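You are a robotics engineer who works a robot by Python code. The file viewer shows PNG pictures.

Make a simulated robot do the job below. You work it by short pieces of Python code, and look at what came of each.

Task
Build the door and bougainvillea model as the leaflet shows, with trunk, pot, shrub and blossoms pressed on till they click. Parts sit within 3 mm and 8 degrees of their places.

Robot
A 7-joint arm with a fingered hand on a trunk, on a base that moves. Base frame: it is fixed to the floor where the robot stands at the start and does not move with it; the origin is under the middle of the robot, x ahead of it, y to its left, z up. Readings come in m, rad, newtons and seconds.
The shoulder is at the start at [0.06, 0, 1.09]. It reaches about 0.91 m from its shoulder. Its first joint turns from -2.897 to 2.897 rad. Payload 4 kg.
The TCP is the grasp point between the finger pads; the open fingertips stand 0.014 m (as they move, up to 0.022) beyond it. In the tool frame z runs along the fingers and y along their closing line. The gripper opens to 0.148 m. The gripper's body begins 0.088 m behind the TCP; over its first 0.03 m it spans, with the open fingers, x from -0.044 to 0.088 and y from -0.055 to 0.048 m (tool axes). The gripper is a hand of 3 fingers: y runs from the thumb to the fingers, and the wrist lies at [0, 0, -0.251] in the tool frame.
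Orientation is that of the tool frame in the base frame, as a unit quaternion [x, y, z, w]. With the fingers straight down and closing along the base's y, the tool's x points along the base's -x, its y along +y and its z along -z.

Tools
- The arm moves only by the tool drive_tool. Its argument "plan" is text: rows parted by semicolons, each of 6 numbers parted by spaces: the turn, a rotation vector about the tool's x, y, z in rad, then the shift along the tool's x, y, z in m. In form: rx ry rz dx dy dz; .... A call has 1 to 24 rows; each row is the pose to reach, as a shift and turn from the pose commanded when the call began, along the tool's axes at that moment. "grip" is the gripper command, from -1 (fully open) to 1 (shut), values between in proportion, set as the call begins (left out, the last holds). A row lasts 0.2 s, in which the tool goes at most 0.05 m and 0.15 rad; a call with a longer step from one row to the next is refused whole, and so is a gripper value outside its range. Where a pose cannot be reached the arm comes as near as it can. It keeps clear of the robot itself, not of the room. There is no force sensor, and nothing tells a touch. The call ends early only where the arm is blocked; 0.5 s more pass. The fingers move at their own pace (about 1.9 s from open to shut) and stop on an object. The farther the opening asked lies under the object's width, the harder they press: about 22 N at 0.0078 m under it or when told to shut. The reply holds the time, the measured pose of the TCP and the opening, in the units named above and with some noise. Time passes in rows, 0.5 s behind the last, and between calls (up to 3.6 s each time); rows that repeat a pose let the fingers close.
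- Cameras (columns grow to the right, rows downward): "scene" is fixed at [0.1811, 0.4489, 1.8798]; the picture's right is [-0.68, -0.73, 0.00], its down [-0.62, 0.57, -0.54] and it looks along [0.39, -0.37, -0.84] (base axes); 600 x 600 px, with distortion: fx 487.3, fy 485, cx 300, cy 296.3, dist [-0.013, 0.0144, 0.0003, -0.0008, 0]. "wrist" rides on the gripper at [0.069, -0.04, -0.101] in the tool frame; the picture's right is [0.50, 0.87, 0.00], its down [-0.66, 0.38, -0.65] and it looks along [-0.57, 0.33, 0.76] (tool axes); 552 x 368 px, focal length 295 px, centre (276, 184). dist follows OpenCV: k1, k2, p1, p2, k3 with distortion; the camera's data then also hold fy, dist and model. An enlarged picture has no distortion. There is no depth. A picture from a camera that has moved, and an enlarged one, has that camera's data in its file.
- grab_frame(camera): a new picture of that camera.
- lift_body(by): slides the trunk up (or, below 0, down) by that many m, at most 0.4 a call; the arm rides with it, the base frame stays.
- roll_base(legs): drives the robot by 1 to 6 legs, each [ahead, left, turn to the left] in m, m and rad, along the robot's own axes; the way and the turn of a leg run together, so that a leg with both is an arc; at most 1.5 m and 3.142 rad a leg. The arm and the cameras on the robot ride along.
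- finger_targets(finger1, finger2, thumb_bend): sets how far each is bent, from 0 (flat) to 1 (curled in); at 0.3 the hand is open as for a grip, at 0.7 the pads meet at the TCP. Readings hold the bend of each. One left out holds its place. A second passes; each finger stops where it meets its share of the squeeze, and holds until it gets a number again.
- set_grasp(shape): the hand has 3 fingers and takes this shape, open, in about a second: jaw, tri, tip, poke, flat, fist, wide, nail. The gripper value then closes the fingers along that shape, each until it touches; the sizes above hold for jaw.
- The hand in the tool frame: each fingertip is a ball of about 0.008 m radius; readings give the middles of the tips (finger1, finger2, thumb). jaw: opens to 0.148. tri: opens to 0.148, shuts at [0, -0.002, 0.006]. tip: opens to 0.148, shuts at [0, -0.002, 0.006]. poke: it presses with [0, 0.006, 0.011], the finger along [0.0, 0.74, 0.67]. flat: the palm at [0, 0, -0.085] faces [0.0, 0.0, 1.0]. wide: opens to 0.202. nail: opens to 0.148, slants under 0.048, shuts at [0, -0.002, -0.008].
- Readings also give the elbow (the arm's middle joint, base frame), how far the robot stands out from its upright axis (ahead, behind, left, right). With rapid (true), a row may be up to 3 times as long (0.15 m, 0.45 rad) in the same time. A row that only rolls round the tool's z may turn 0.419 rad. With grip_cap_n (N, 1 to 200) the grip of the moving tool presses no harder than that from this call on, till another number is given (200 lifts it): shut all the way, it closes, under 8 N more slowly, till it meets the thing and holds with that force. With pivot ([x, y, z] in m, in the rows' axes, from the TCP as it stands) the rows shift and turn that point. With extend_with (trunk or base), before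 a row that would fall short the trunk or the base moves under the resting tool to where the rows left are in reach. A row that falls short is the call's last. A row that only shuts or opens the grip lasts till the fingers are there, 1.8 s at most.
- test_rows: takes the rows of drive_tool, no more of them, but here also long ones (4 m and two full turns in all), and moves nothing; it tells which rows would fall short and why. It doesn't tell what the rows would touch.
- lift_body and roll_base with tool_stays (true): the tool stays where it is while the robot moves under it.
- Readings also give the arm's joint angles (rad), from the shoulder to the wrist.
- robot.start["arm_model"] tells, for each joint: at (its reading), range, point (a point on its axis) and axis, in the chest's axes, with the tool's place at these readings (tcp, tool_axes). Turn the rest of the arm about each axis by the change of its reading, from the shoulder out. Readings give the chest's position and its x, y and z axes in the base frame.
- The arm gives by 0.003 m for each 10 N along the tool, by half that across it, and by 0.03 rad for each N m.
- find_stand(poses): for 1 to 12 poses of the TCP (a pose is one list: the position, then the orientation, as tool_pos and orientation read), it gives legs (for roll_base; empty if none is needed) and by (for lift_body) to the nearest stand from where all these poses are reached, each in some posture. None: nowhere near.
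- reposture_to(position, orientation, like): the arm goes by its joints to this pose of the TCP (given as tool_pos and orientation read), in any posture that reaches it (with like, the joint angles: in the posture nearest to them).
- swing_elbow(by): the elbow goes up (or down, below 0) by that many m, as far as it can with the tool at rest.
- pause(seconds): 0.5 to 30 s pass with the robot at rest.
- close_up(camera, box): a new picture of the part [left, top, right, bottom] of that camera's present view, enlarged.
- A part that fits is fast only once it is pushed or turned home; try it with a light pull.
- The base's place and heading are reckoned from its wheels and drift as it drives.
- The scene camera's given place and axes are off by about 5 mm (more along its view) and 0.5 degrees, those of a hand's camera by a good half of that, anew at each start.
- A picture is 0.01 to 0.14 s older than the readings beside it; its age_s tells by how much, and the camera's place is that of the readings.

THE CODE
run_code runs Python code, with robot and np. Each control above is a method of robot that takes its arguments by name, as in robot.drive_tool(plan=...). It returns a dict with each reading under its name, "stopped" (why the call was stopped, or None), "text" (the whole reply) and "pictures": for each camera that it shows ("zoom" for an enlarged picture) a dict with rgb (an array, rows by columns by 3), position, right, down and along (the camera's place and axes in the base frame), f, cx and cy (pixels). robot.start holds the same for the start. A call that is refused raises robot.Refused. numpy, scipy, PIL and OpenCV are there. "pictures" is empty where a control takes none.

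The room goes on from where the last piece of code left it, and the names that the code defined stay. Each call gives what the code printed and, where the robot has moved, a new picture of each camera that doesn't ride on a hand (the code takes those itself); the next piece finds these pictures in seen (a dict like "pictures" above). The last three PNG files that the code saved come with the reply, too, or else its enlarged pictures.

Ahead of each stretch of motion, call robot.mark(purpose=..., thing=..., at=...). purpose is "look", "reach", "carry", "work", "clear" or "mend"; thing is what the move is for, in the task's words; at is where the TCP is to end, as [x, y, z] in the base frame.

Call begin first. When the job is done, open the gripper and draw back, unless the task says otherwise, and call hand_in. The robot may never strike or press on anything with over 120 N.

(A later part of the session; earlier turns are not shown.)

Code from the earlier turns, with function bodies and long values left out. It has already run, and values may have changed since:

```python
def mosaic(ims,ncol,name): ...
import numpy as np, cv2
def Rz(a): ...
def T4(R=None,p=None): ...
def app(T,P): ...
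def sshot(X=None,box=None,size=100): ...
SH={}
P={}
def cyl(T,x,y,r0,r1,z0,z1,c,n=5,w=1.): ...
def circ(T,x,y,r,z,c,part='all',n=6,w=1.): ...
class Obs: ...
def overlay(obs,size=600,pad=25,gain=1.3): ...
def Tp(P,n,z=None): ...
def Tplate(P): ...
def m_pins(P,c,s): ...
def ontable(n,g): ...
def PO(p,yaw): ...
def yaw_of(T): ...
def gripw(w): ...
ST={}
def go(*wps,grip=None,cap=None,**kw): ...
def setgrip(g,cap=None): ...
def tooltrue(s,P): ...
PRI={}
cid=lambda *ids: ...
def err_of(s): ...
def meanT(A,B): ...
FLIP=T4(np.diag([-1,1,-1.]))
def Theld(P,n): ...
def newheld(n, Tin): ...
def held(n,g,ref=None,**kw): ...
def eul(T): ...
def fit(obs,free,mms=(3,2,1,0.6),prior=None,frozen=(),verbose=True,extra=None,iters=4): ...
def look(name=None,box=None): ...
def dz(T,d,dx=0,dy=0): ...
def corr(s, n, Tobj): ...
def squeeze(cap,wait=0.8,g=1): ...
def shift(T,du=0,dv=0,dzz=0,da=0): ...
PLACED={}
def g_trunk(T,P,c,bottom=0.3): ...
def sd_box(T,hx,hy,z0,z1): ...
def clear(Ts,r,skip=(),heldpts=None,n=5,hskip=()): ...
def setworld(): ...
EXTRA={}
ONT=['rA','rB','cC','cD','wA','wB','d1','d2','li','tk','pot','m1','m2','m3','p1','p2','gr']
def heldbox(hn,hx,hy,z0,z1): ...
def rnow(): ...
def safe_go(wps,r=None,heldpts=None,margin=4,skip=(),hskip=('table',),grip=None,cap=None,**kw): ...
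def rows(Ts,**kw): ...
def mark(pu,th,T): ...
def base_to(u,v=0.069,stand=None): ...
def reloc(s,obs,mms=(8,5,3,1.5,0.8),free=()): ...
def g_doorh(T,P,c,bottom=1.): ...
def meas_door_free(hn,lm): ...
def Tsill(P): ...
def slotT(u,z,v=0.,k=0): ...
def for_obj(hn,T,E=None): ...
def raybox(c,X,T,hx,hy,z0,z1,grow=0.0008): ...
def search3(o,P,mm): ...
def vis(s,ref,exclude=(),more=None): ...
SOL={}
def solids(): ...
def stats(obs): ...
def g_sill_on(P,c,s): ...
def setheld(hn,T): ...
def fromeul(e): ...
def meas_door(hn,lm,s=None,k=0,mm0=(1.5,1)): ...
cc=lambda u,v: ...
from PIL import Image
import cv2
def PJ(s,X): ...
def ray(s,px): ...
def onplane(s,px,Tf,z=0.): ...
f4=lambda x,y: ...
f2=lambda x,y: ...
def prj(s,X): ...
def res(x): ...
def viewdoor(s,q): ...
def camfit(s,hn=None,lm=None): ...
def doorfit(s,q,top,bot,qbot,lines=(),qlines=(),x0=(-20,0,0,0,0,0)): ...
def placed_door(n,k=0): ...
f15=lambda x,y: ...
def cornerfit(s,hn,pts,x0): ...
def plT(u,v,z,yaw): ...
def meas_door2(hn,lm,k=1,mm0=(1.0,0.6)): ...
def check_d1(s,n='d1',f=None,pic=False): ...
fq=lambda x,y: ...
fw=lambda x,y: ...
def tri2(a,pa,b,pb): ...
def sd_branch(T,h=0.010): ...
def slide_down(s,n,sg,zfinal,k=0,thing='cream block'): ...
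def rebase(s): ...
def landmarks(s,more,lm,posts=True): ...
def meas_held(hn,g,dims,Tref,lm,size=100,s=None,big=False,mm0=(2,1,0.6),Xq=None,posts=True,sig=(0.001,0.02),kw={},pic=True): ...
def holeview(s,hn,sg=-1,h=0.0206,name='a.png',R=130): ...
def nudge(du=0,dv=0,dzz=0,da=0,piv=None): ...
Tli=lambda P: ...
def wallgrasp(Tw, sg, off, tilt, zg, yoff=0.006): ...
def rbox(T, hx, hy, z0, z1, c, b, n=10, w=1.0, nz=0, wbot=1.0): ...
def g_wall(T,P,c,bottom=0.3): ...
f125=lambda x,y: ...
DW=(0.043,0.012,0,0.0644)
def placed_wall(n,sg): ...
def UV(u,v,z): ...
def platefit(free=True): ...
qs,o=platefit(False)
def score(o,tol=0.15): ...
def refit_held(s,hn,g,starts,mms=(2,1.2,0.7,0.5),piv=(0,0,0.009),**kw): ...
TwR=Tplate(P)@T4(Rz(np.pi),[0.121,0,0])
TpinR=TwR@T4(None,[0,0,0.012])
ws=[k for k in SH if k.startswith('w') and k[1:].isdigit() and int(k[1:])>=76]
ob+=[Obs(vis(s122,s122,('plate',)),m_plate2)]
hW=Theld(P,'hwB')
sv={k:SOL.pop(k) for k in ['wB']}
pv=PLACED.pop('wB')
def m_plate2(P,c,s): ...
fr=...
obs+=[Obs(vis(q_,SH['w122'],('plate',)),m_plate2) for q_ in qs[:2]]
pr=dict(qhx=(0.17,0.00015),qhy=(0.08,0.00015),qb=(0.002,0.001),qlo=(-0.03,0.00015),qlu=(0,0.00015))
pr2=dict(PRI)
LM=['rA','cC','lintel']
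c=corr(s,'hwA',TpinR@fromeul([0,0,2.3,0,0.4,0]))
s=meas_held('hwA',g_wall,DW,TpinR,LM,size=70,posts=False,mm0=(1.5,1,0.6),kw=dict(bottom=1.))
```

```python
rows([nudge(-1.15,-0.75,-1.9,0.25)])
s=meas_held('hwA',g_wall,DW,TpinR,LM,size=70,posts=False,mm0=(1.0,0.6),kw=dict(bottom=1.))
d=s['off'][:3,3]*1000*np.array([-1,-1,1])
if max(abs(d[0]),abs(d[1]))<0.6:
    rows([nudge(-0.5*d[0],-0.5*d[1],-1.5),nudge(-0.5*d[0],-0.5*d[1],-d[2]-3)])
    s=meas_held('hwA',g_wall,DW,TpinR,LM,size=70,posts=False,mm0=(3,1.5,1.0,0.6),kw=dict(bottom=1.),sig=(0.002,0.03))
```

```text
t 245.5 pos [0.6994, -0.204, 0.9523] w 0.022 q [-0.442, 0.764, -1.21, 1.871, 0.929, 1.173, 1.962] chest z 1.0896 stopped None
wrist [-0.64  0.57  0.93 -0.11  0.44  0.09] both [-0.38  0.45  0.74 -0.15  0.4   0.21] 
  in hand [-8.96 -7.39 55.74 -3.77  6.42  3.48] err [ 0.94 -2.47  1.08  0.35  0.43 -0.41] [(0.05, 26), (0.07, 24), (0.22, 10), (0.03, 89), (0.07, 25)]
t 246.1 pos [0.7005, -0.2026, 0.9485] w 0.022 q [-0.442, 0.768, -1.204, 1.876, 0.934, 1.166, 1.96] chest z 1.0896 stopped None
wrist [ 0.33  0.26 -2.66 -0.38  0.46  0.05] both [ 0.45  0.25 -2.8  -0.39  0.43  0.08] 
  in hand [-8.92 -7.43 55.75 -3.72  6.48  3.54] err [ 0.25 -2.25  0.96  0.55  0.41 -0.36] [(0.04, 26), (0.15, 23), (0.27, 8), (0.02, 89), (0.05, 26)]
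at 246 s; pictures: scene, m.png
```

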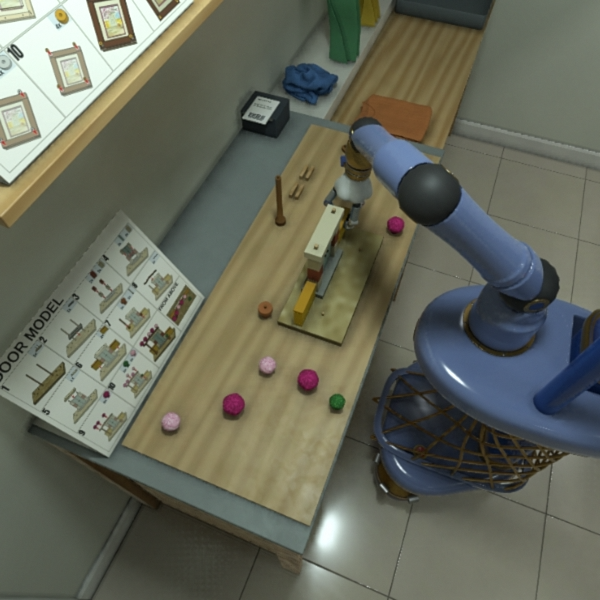

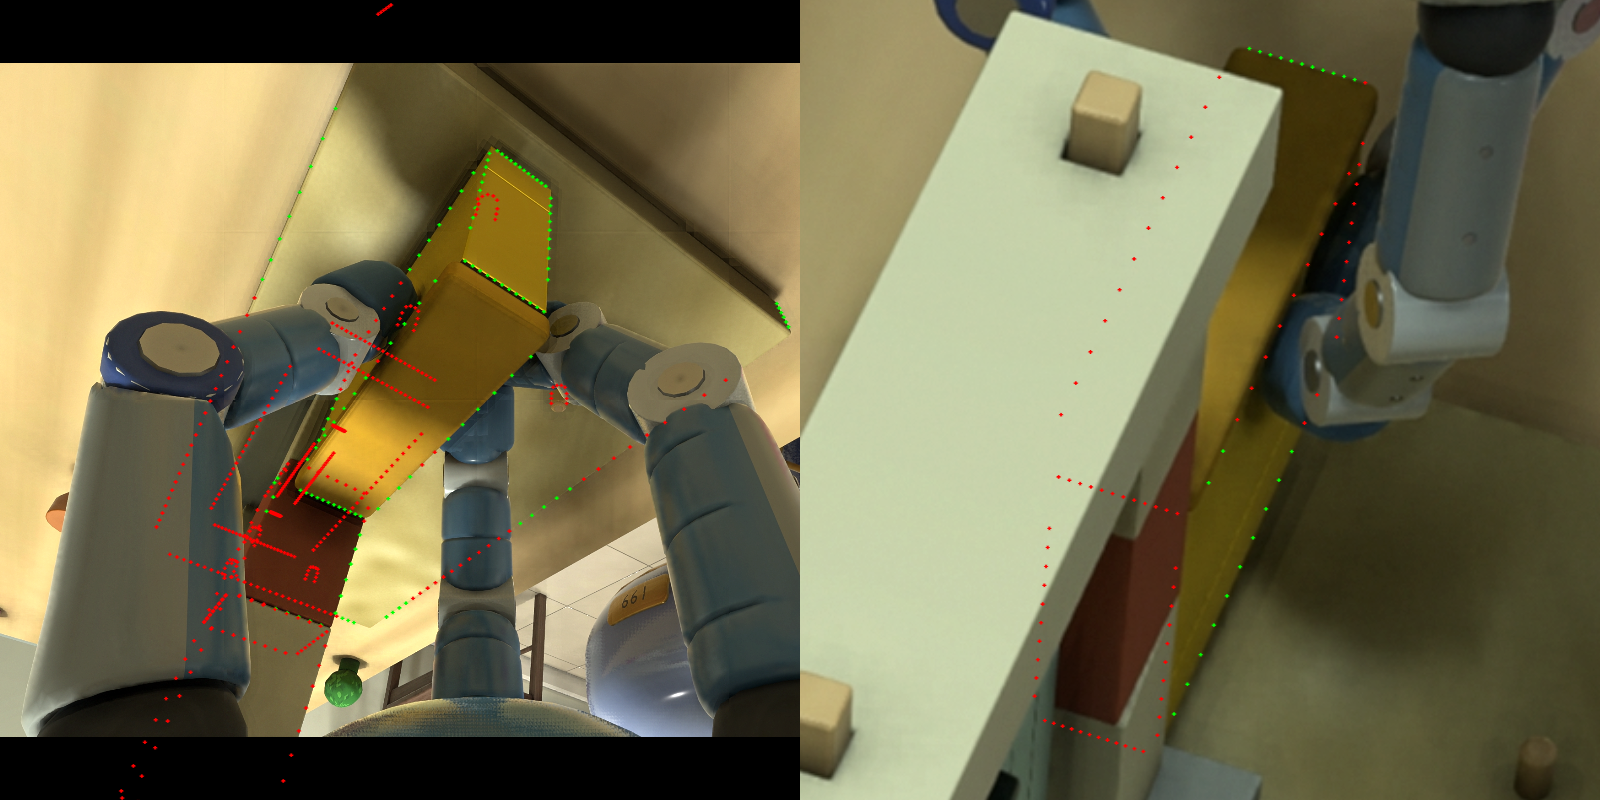

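```python
c=corr(s,'hwA',TwR@fromeul([0.2,0.1,0.3,0,0,0]));rows([meanT(ST['cmd'],c),c])
s=meas_held('hwA',g_wall,DW,TwR,LM,size=70,posts=False,mm0=(2,1.0,0.6),kw=dict(bottom=1.),sig=(0.002,0.03))
if abs(s['off'][2,3])<0.002:
    mark('clear','wall',dz(ST['cmd'],0.05));setgrip(gripw(0.066))
    TwAp,fwA=placed_wall('wA',1)
    s=look();ol=landmarks(s,None,LM,posts=False);ow=Obs(vis(s,s,('wA',)),fwA)
    fit(ol,cid(s['id']),mms=(2,1,0.6),prior=PRI,verbose=False);fit([ow],['wApu','wApv','wApa','wApz'],mms=(1.5,0.8,0.5))
    mosaic([overlay(ol+[ow],size=800)],1,'m.png')
```

```text
t 246.8 pos [0.6998, -0.2042, 0.94] w 0.0221 q [-0.421, 0.784, -1.182, 1.873, 0.948, 1.161, 1.948] chest z 1.0896 stopped None
wrist [-0.01  0.24  0.64  0.12 -0.16  0.11] both [ 0.1   0.19  0.56  0.08 -0.17  0.14] 
  in hand [-9.27 -7.32 55.7  -3.79  6.23  3.47] err [ 0.6  -2.32  0.73  0.53  0.49 -0.42] [(0.04, 27), (0.02, 19), (0.26, 5), (0.03, 89), (0.11, 18)]
t 248.5 pos [0.6999, -0.2041, 0.9398] w 0.0667 q [-0.419, 0.784, -1.182, 1.873, 0.949, 1.161, 1.948] chest z 1.0896 stopped None
[[0.036, 0.0208, 0.005], [-0.035, 0.0201, 0.0052], [-0.0003, -0.0405, 0.006]] [0.52, 0.53, 0.52]
wApu=-0.69(0.05)  wApv=-0.15(0.03)  wApa=4.22(0.59)  wApz=0.44(0.05)
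med|res| mm, n: [(0.04, 102)]
at 249 s; pictures: scene, m.png
```

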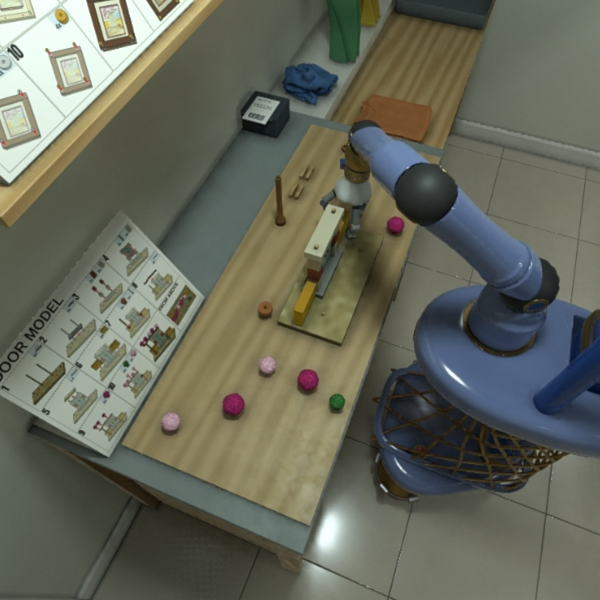

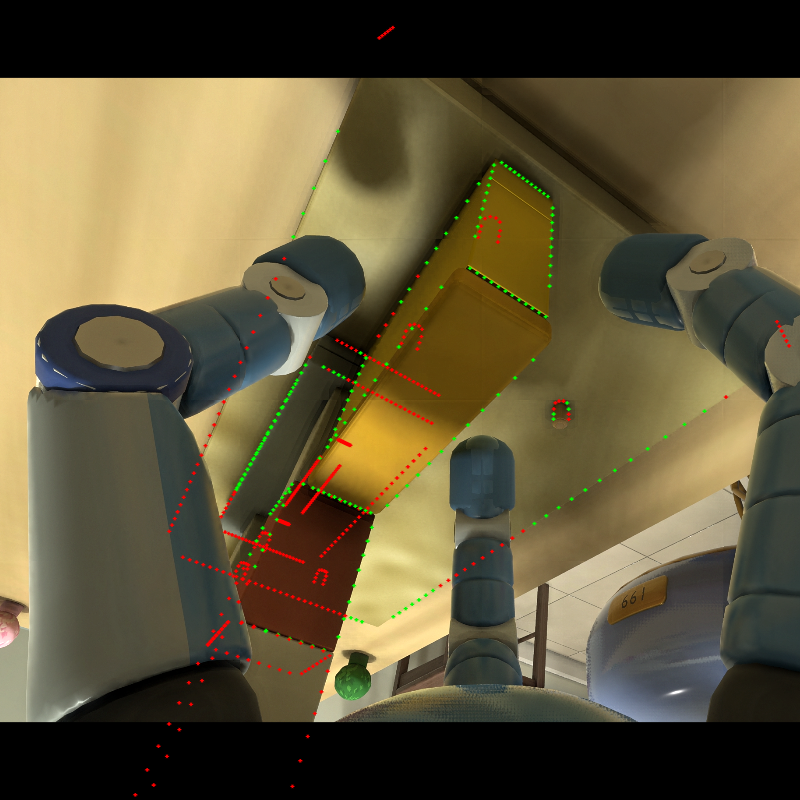

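```python
P.update(wApu=-0.0003,wApz=0.,wApa=0.002);EXTRA['wAp']=sd_box(TwAp(P),0.043,0.012,0,0.0644);setworld()
def yawP(deg): return P['pla']+np.radians(deg)
Gd=PO(np.array([P['tkx'],P['tky'],P['zt']+0.125]),yawP(-30))
a=ST['cmd'].copy();w1=shift(a,0.005,0.002,0.035)
w2=PO(UV(0.512,0.62,1.0),yawP(-55));pre=shift(Gd,0.0,-0.05,0.004)
Gc=Gd@np.linalg.inv(fromeul([0,0,0,0.2,0.2,-0.3]))
mark('reach','trunk',Gd)
safe_go([w1,w2,pre,Gc],grip=gripw(0.06),r=0.038,margin=3,blend=0.03,acc=0.014,end=0.006)
s=look();ol=landmarks(s,None,['wA','lintel','rA','cC'],posts=True);ot=Obs(vis(s,s),ontable('tk',g_trunk))
fit(ol+[ot],cid(s['id']),mms=(5,3,2,1,0.6),prior=PRI,verbose=False);print(stats(ol+[ot]),'in tool',eul(np.linalg.inv(tooltrue(s,P))@Tp(P,'tk')@FLIP),'err',eul(err_of(s)))
mosaic([overlay(ol+[ot],size=1000)],1,'m.png')
```

```text
clear [(5.3, 'wAp', 'thd', 0.0), (16.6, 'tk', 'thd', 0.91), (18.1, 'lintel', 'f2p', 0.17), (24.8, 'stackR', 'f2m', 0.17)]
t 251.3 pos [0.8616, -0.1196, 0.9902] w 0.0589 q [-0.089, 1.07, -0.942, 0.826, 0.785, 1.515, 1.564] chest z 1.0902 stopped None
[(0.37, 20), (0.12, 60), (0.1, 57), (0.13, 48), (0.19, 20), (0.06, 62)] in tool [ -0.78   0.97 124.57   0.4   -0.63 175.06] err [ 1.31 -1.89  0.43 -0.22 -0.05 -0.18]
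at 251 s; pictures: scene, m.png
```

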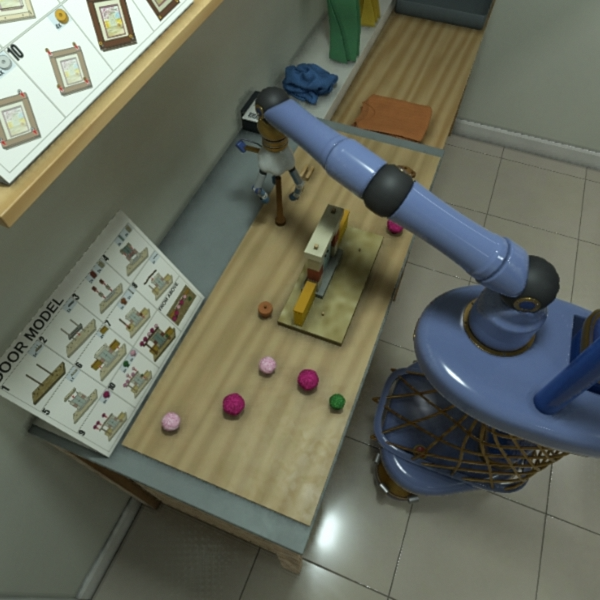

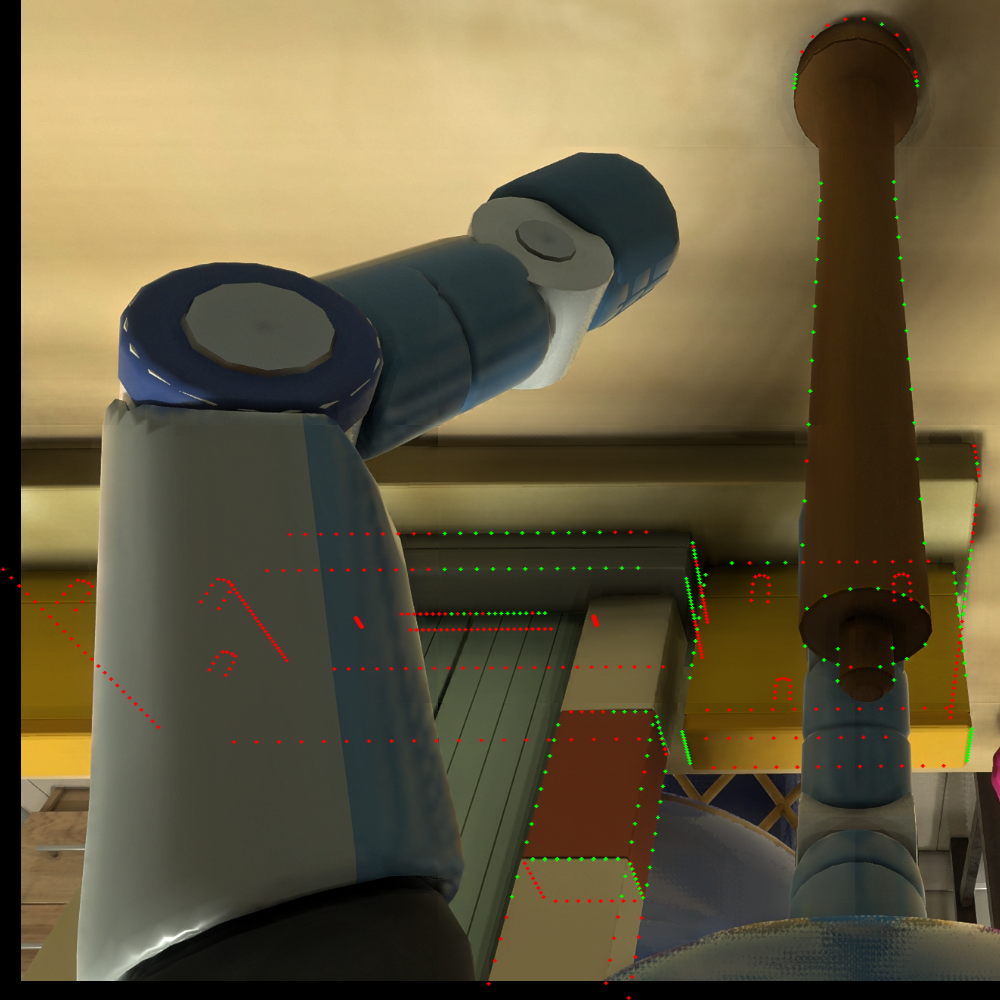

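```python
Tin=np.linalg.inv(tooltrue(s,P))@Tp(P,'tk');Tin=Tin@T4(Rz(-np.radians(eul(Tin@FLIP)[5])*-1)) if False else Tin
Ttk=T4(Rz(yaw_of(Gd)-np.pi/2),Tp(P,'tk')[:3,3]);Tin=np.linalg.inv(tooltrue(s,P))@Ttk;print(eul(Tin@FLIP))
squeeze(22,0.6)
hp=newheld('htk',Tin);ONT.remove('tk');setworld()
TtkP=Tplate(P)@T4(None,[P['trx'],P['try'],0])
mark('carry','trunk',dz(TtkP,0.125))
a=ST['cmd'].copy();go(dz(a,0.01),shift(a,0,-0.008,0.035),acc=0.01,vmax=0.02,blend=0.005);print(ST['r']['fingertips'])
s=look();q=sshot(app(tooltrue(s,P)@Tin,np.array([0,0,0.05])),size=80)
Image.fromarray(cv2.resize(np.clip((s['rgb'][0:1200,700:1500]/200.)**0.7*255,0,255).astype(np.uint8),None,fx=1,fy=1)).save('a.png');Image.fromarray(q['rgb']).save('b.png')
```

```text
[ -0.78   0.97 124.57   0.42   0.25  -0.12]
t 253.6 pos [0.8615, -0.1195, 0.9903] w 0.0106 q [-0.091, 1.068, -0.942, 0.834, 0.787, 1.51, 1.562] chest z 1.0902 stopped None
254.2 [[0.0097, 0.0047, 0.0054], [-0.0139, 0.0077, 0.0057], [0.0, -0.0105, 0.005]] 0.011
t 255.5 pos [0.8539, -0.1251, 1.0275] w 0.0106 q [-0.091, 1.012, -0.951, 0.822, 0.759, 1.566, 1.566] chest z 1.0902 stopped None
[[0.0097, 0.0047, 0.0054], [-0.0139, 0.0077, 0.0057], [0.0, -0.0105, 0.005]]
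at 255 s; pictures: scene, a.png, b.png
```

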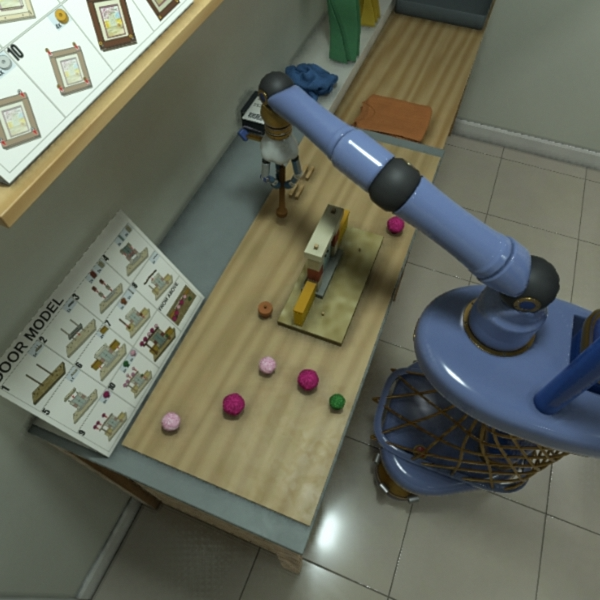

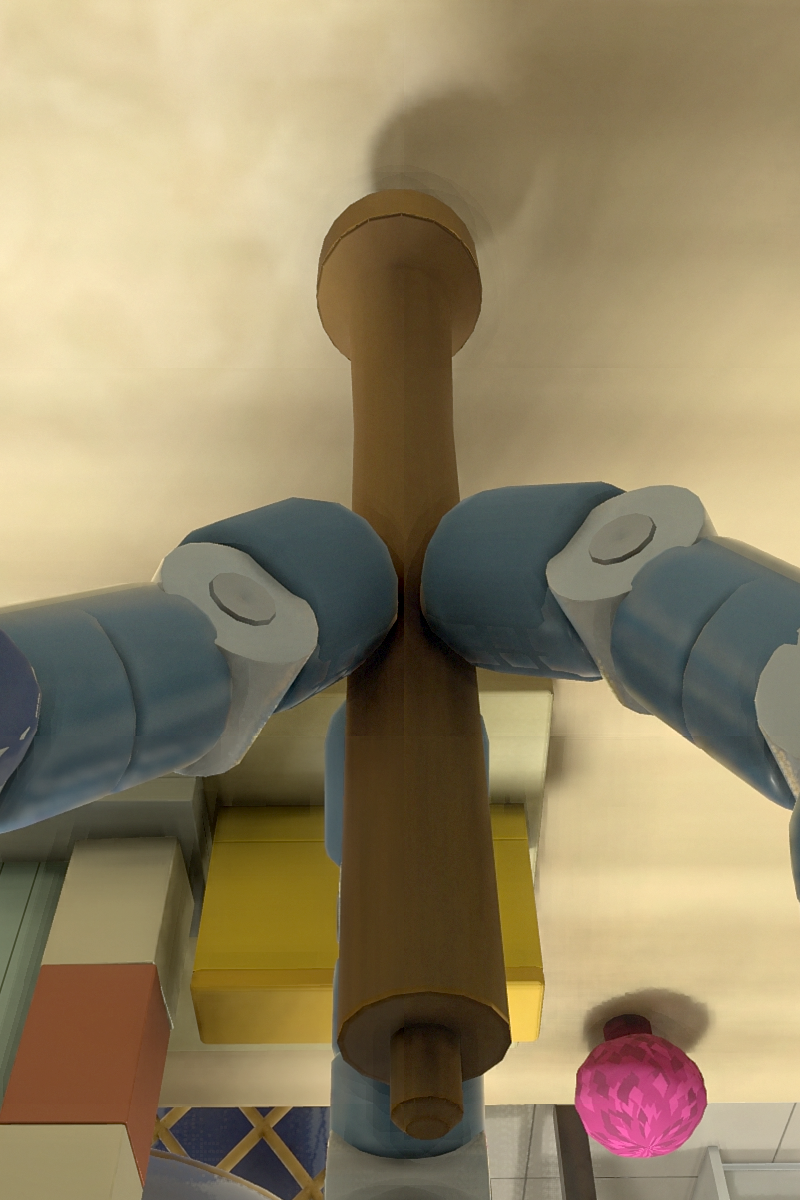

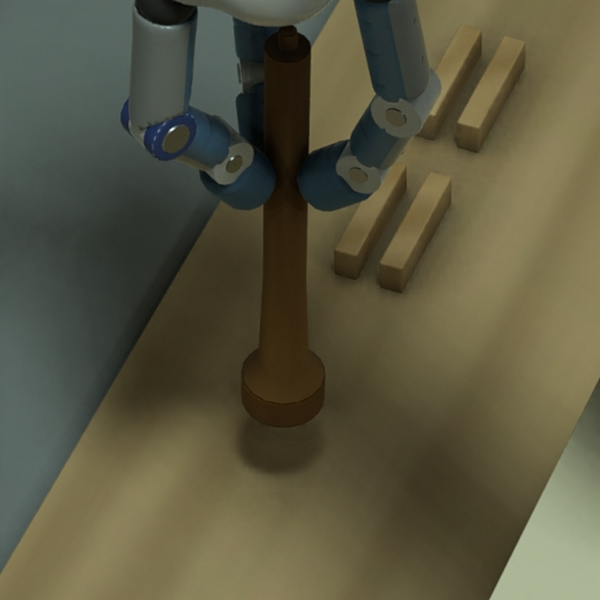

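```python
def g_trunkh(T,P,c,bottom=1.):
    L=cyl(T,0,0,P['tkr0'],P['tkr1'],0.065,P['tkh']-0.002,c,n=20)
    L+=circ(T,0,0,P['tkr1'],P['tkh'],c,'far',n=5,w=0.6)
    L+=cyl(T,0,0,P['tkrb'],P['tkrb'],0.001,P['tkhb']-0.001,c,n=5)
    L+=circ(T,0,0,P['tkrb'],0.0002,c,'near',n=10,w=bottom)
    L+=circ(T,0,0,P['tkrb'],P['tkhb'],c,'near',n=8,w=0.5)
    L+=cyl(T,0,0,P['tkrp'],P['tkrp'],P['tkh']+0.002,P['tkh']+0.006,c,n=3,w=0.5)
    return L
ol=landmarks(s,None,['wA','rA','cC'],posts=False);fit(ol,cid(s['id']),mms=(3,2,1,0.6),prior=PRI,verbose=False);print(stats(ol),eul(err_of(s)))
T0=Theld(P,'htk');setheld('htk',T4(None,[-0.002,0.001,0])@T0)
oh=Obs(vis(s,s),held('htk',g_trunkh));oq=Obs(vis(q,s),held('htk',g_trunkh,ref=s))
pr=dict(PRI);pr.update({hp[5]:(P[hp[5]],0.001)})
fit([oh],hp,mms=(5,3,2,1,0.6),prior=pr,verbose=False);print(eul(Theld(P,'htk')@FLIP))
fit([oh,oq]+ol,hp+cid(s['id'])+['tkhb'],mms=(2,1,0.6),prior=pr,verbose=False);print(eul(Theld(P,'htk')@FLIP),P['tkhb'],stats([oh,oq]))
mosaic([overlay([oh],size=800),overlay([oq],size=800)],2,'m.png')
```

```text
[(0.38, 20), (0.1, 27), (0.06, 53), (0.15, 37), (0.13, 28)] [ 0.05 -1.44 -1.47  0.16  0.59 -0.33]
[  0.45  -1.07 123.33   1.9    1.57  -0.12]
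[  0.55  -1.1  123.06   1.8    1.42  -0.12] 0.013124620659424352 [(0.05, 81), (0.06, 82)]
at 255 s; pictures: m.png
```

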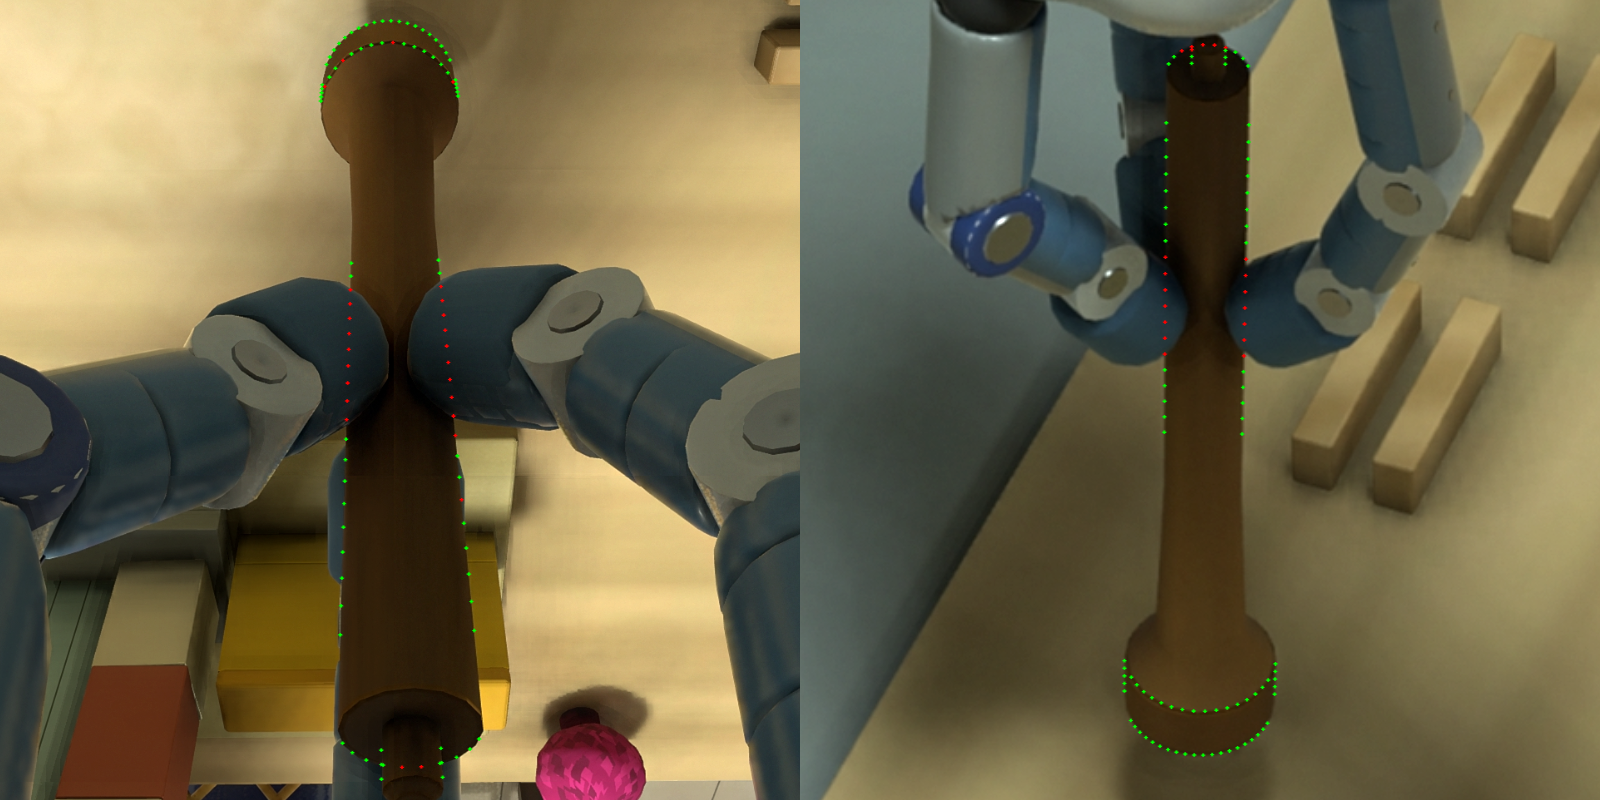

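```python
TtkP=Tplate(P)@T4(None,[P['trx'],P['try'],0]);Ktk=T4(Rz(np.radians(33-90)))
hbt=heldbox('htk',0.0075,0.0075,0,0.174)
hbt2=np.vstack([hbt,heldbox('htk',0.012,0.012,0,0.014)]) if isinstance(hbt,np.ndarray) else hbt
c=for_obj('htk',TtkP@T4(None,[0,0,0.017])@Ktk,fromeul([0,0,-0.5,0,0,-0.2]))
wps=[PO(UV(0.37,0.685,1.065),yawP(-10)),PO(UV(0.225,0.63,1.092),yawP(15)),PO(UV(0.222,0.51,1.092),yawP(33)),dz(c,0.02),c]
safe_go(wps,heldpts=hbt2,blend=0.035,end=0.006,acc=0.014);print(ST['r']['fingertips'])
s=look();q=sshot(app(TtkP,np.array([0,0,0.05])),size=80)
Image.fromarray(s['rgb']).resize((1104,736)).save('c.png');Image.fromarray(q['rgb']).save('b.png')
```

```text
clear [(4.5, 'pin_tr', 'held', 1.0), (12.4, 'wBp', 'held', 0.86), (16.5, 'plate', 'held', 1.0), (28.4, 'lintel', 'f2m', 0.99)]
t 258.4 pos [0.5632, 0.0134, 1.0236] w 0.0111 q [-1.121, 0.351, -1.011, 1.902, 0.291, 1.068, 1.011] chest z 1.0891 stopped None
[[0.0097, 0.0047, 0.0054], [-0.0139, 0.0077, 0.0057], [0.0, -0.0105, 0.005]]
at 258 s; pictures: scene, c.png, b.png
```

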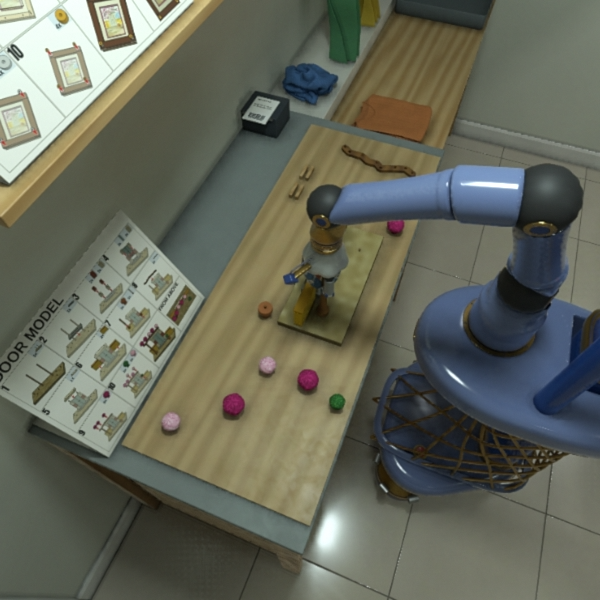

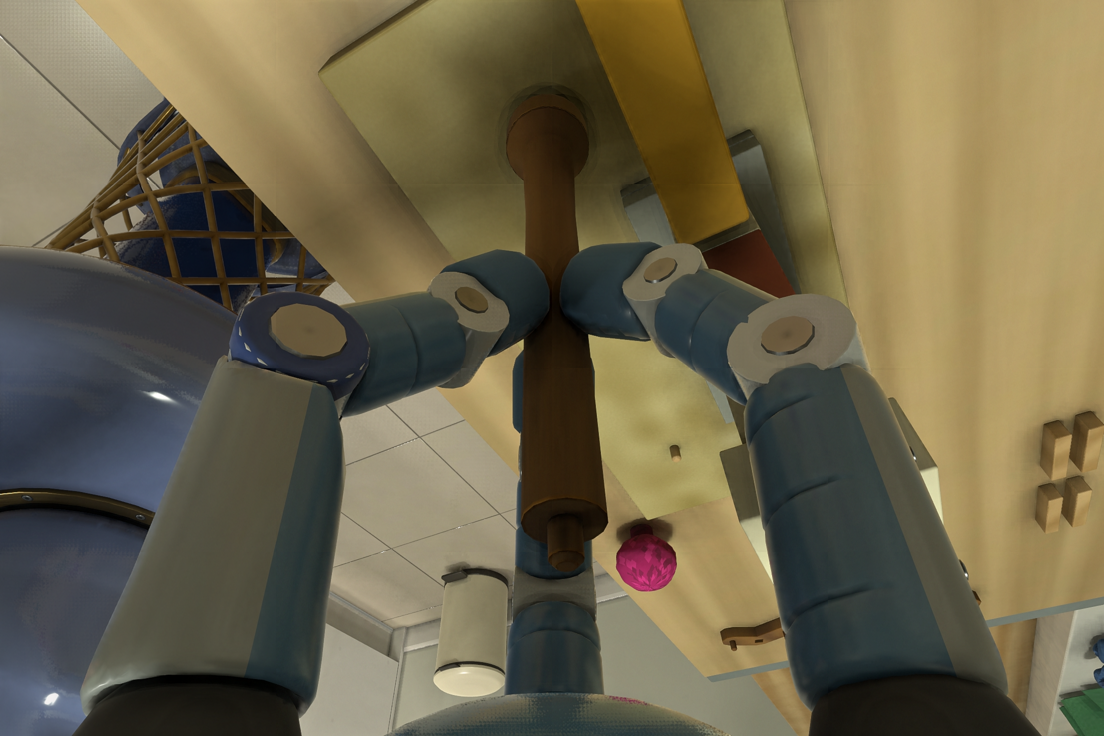

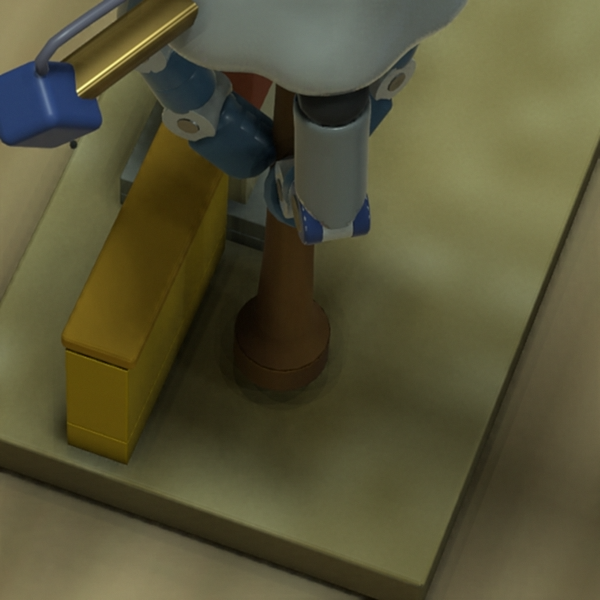

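```python
def despin(T):
    z=T[:3,2];ax=np.cross([0,0,1],z);R=cv2.Rodrigues(ax/max(np.linalg.norm(ax),1e-12)*np.arcsin(min(1,np.linalg.norm(ax))))[0];return T4(R,T[:3,3])
def meas_round(hn,g,dims,Tref,lm,size=70,s=None,big=False,mm0=(1.5,1,0.6),posts=False,sig=(0.001,0.015),Xq=None,extra=None,pic=True,useq=True):
    hp=['%s_%d'%(hn,i) for i in range(6)];s=s or look()
    q=sshot(app(tooltrue(s,P)@Theld(P,hn),np.array([0,0,min(0.03,dims[3]/2)])) if Xq is None else Xq,size=size);s['q']=q
    more=lambda:{'held':(tooltrue(s,P)@Theld(P,hn),*dims)}
    ol=landmarks(s,more,lm,posts)+(extra(s,more) if extra else [])
    oh=Obs(vis(s,s),held(hn,g));oq=Obs(vis(q,s),held(hn,g,ref=s));oqs=[oq] if useq else []
    pr=dict(PRI);pr.update({n:(P[n],sig[0] if i<3 else sig[1] if i<5 else 0.0005) for i,n in enumerate(hp)})
    fit(ol,cid(s['id']),mms=(6,4,2.5,1.5,0.8) if big else (3,1.5,0.8),prior=PRI,verbose=False)
    fit([oh],hp,mms=mm0,verbose=False,prior=pr);a=eul(despin(np.linalg.inv(Tref)@tooltrue(s,P)@Theld(P,hn)))
    fit(ol+[oh]+oqs,hp+cid(s['id']),mms=(1.3,0.8,0.5),prior=pr,verbose=False)
    s['off']=despin(np.linalg.inv(Tref)@tooltrue(s,P)@Theld(P,hn));s['ol']=ol
    print('wrist',a[:5],'both',eul(s['off'])[:5],'\n  in hand',eul(Theld(P,hn)@FLIP),'err',eul(err_of(s)),stats(ol+[oh]+oqs))
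    if pic: mosaic([overlay([oh]+ol,size=800),overlay([oq],size=800,pad=40)],2,'m.png')
    return s
def corr_round(s,hn,Tref,x):
    # commanded pose that gives the held round thing the offset x (mm, deg) from Tref, keeping its spin
    D=Tref@fromeul(x)@np.linalg.inv(s['off'])@np.linalg.inv(Tref);return D@s['cmd']
DT=(0.012,0.012,0,0.174);LM=['wB','lintel','rB']
s=meas_round('htk',g_trunkh,DT,TtkP,LM,s=s,big=True,mm0=(2,1,0.6))
```

```text
wrist [-0.08  1.56 14.57  0.23  0.32] both [ 0.02  1.45 14.49  0.2   0.36] 
  in hand [  0.34  -1.98 122.86   2.3    1.39  -0.12] err [ 0.65  0.97  2.2  -0.3   0.38  0.03] [(0.12, 34), (0.42, 10), (0.14, 27), (0.1, 34), (0.03, 12), (0.05, 81), (0.15, 48)]
at 258 s; pictures: m.png
```

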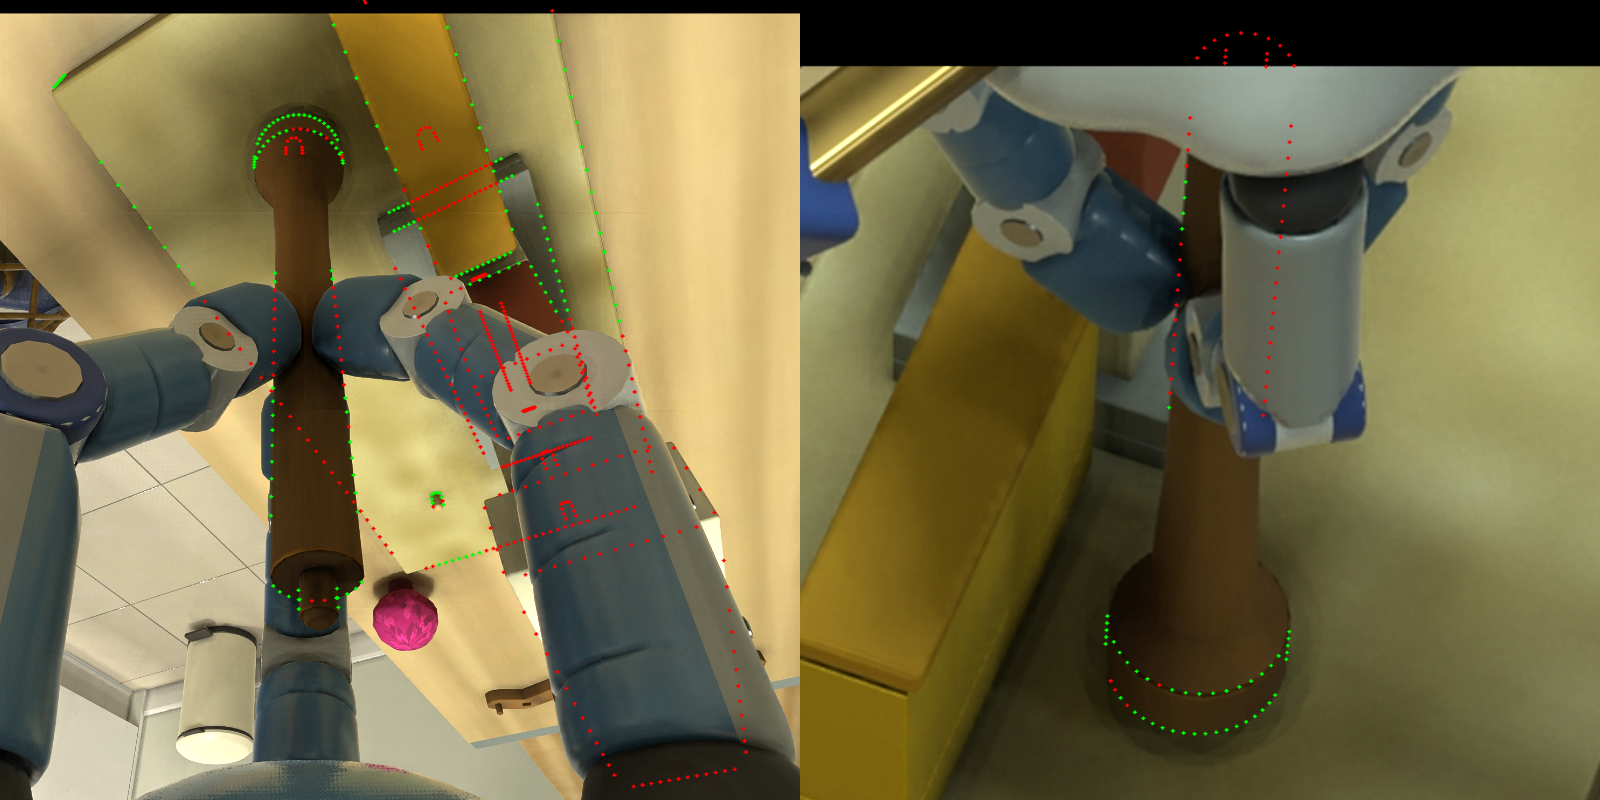

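```python
c=corr_round(s,'htk',TtkP,[0,0,11.8,0,0,0]);mark('work','trunk',dz(c,-0.012));rows([meanT(ST['cmd'],c),c])
s=meas_round('htk',g_trunkh,DT,TtkP,LM)
d=s['off'][:3,3]*1000
if max(abs(d[0]),abs(d[1]))<0.6:
    rows([nudge(-0.6*d[0],-0.6*d[1],-(d[2]-10)),nudge(-0.6*d[0],-0.6*d[1],-(d[2]-6.5))])
    s=meas_round('htk',g_trunkh,DT,TtkP,LM,mm0=(3,1.5,0.6),sig=(0.002,0.02))
```

```text
t 259.2 pos [0.5613, 0.0133, 1.0203] w 0.0113 q [-1.124, 0.36, -1.009, 1.902, 0.288, 1.068, 1.018] chest z 1.0891 stopped None
wrist [ 0.7  -0.2  11.89 -0.12 -0.44] both [ 0.79 -0.25 11.84 -0.11 -0.4 ] 
  in hand [ -0.02  -1.72 122.85   2.22   1.26  -0.12] err [ 0.77  0.81  2.2  -0.49  0.2   0.03] [(0.09, 38), (0.4, 10), (0.1, 29), (0.09, 33), (0.03, 14), (0.06, 81), (0.14, 49)]
at 259 s; pictures: scene, m.png
```

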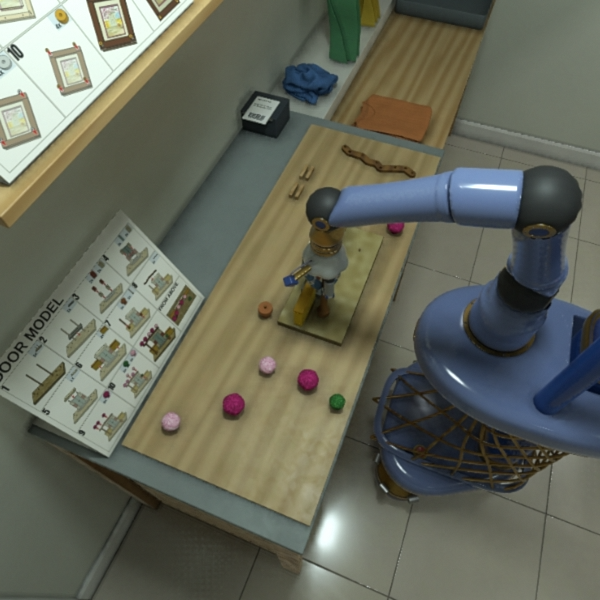

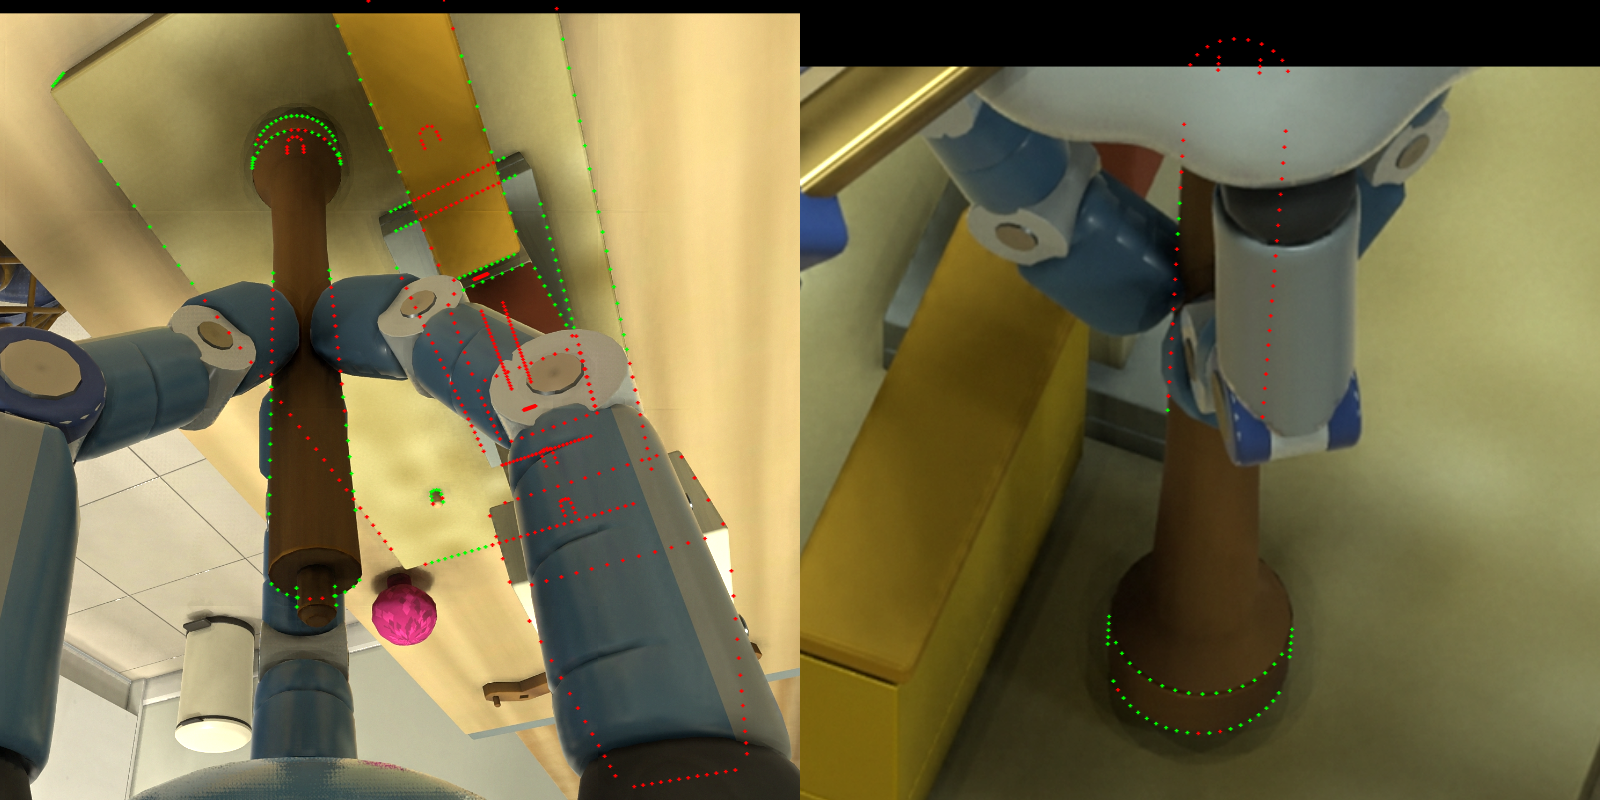

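```python
rows([nudge(-0.55,0.15,-1.3),nudge(-0.6,0.15,-3),nudge(-0.6,0.15,-5.3)])
s=meas_round('htk',g_trunkh,DT,TtkP,LM,mm0=(3,1.5,0.6),sig=(0.002,0.02))
```

```text
t 260.1 pos [0.5597, 0.0145, 1.0146] w 0.0113 q [-1.121, 0.37, -1.0, 1.911, 0.297, 1.054, 1.016] chest z 1.0891 stopped None
wrist [-0.31 -0.16  6.37  0.05 -0.72] both [-0.2  -0.26  6.31  0.03 -0.68] 
  in hand [ -0.08  -1.17 122.8    1.93   1.23  -0.12] err [ 0.9  -0.21  2.46 -0.52  0.21  0.04] [(0.09, 37), (0.33, 10), (0.09, 28), (0.07, 33), (0.23, 2), (0.05, 12), (0.05, 81), (0.24, 48)]
at 260 s; pictures: scene, m.png
```

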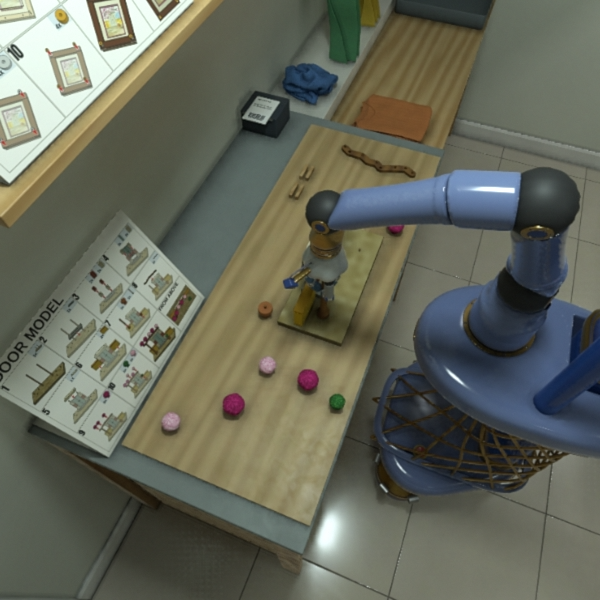

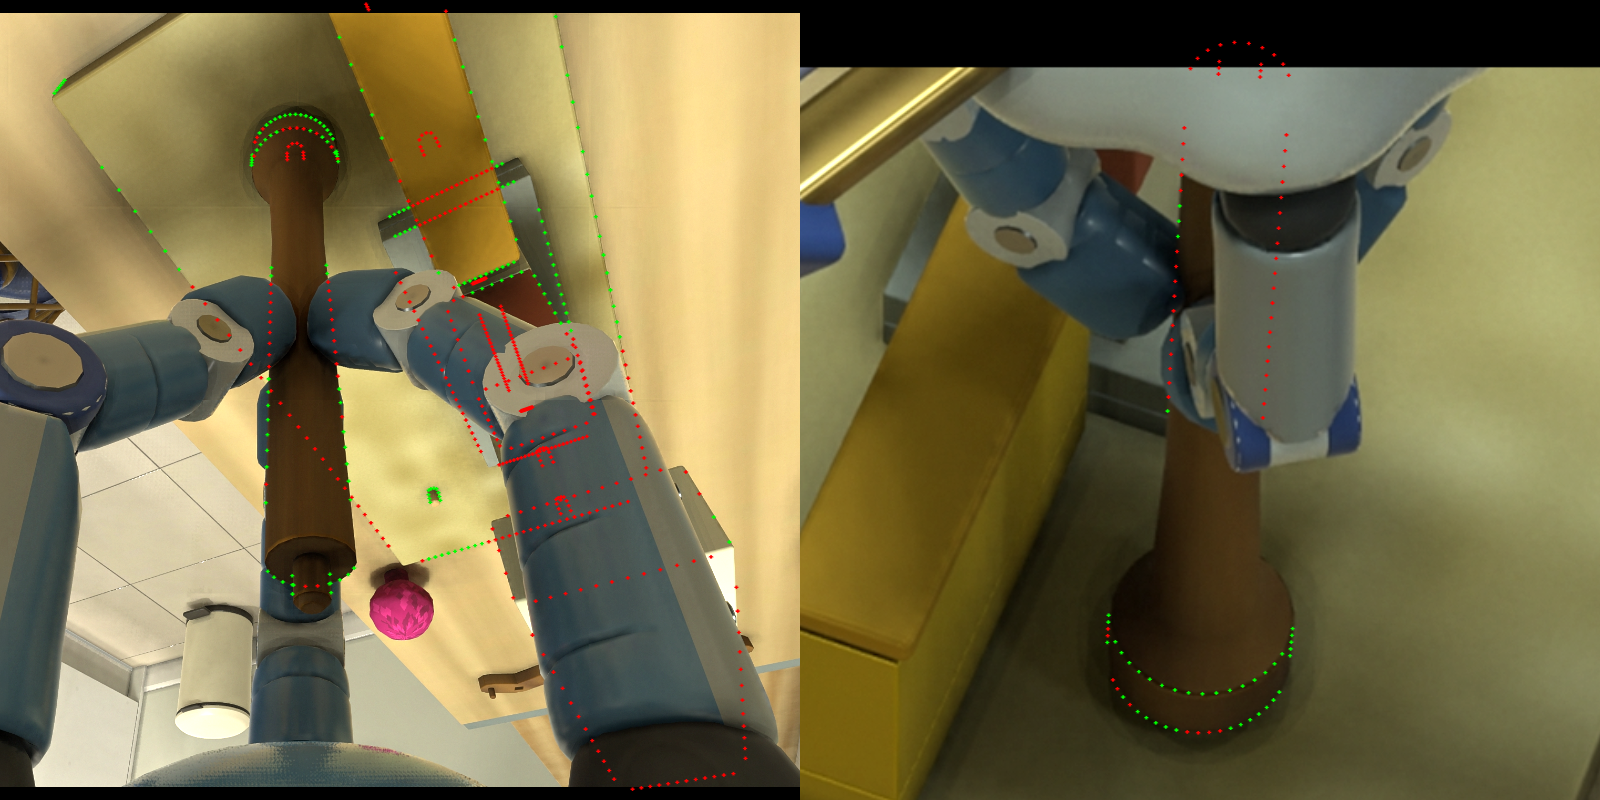

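```python
c=corr_round(s,'htk',TtkP,[-0.1,-0.15,0,0,0,0]);rows([meanT(ST['cmd'],c),c])
s=meas_round('htk',g_trunkh,DT,TtkP,LM,mm0=(3,1.5,0.6),sig=(0.002,0.02));print(ST['r']['fingertips'])
```

```text
t 260.8 pos [0.5614, 0.014, 1.0102] w 0.0113 q [-1.101, 0.375, -0.991, 1.92, 0.312, 1.04, 0.997] chest z 1.0892 stopped None
wrist [-0.38  0.21  1.44  0.14 -0.05] both [-0.19 -0.01  1.26  0.1   0.  ] 
  in hand [  0.48  -1.51 122.63   2.08   1.54  -0.12] err [ 0.95 -0.27  1.37 -0.72 -0.02  0.02] [(0.09, 37), (0.52, 10), (0.11, 26), (0.08, 32), (0.25, 2), (0.05, 10), (0.08, 81), (0.15, 50)]
[[0.0093, 0.0058, 0.0053], [-0.0148, 0.0078, 0.0049], [0.0, -0.0105, 0.005]]
at 261 s; pictures: scene, m.png
```

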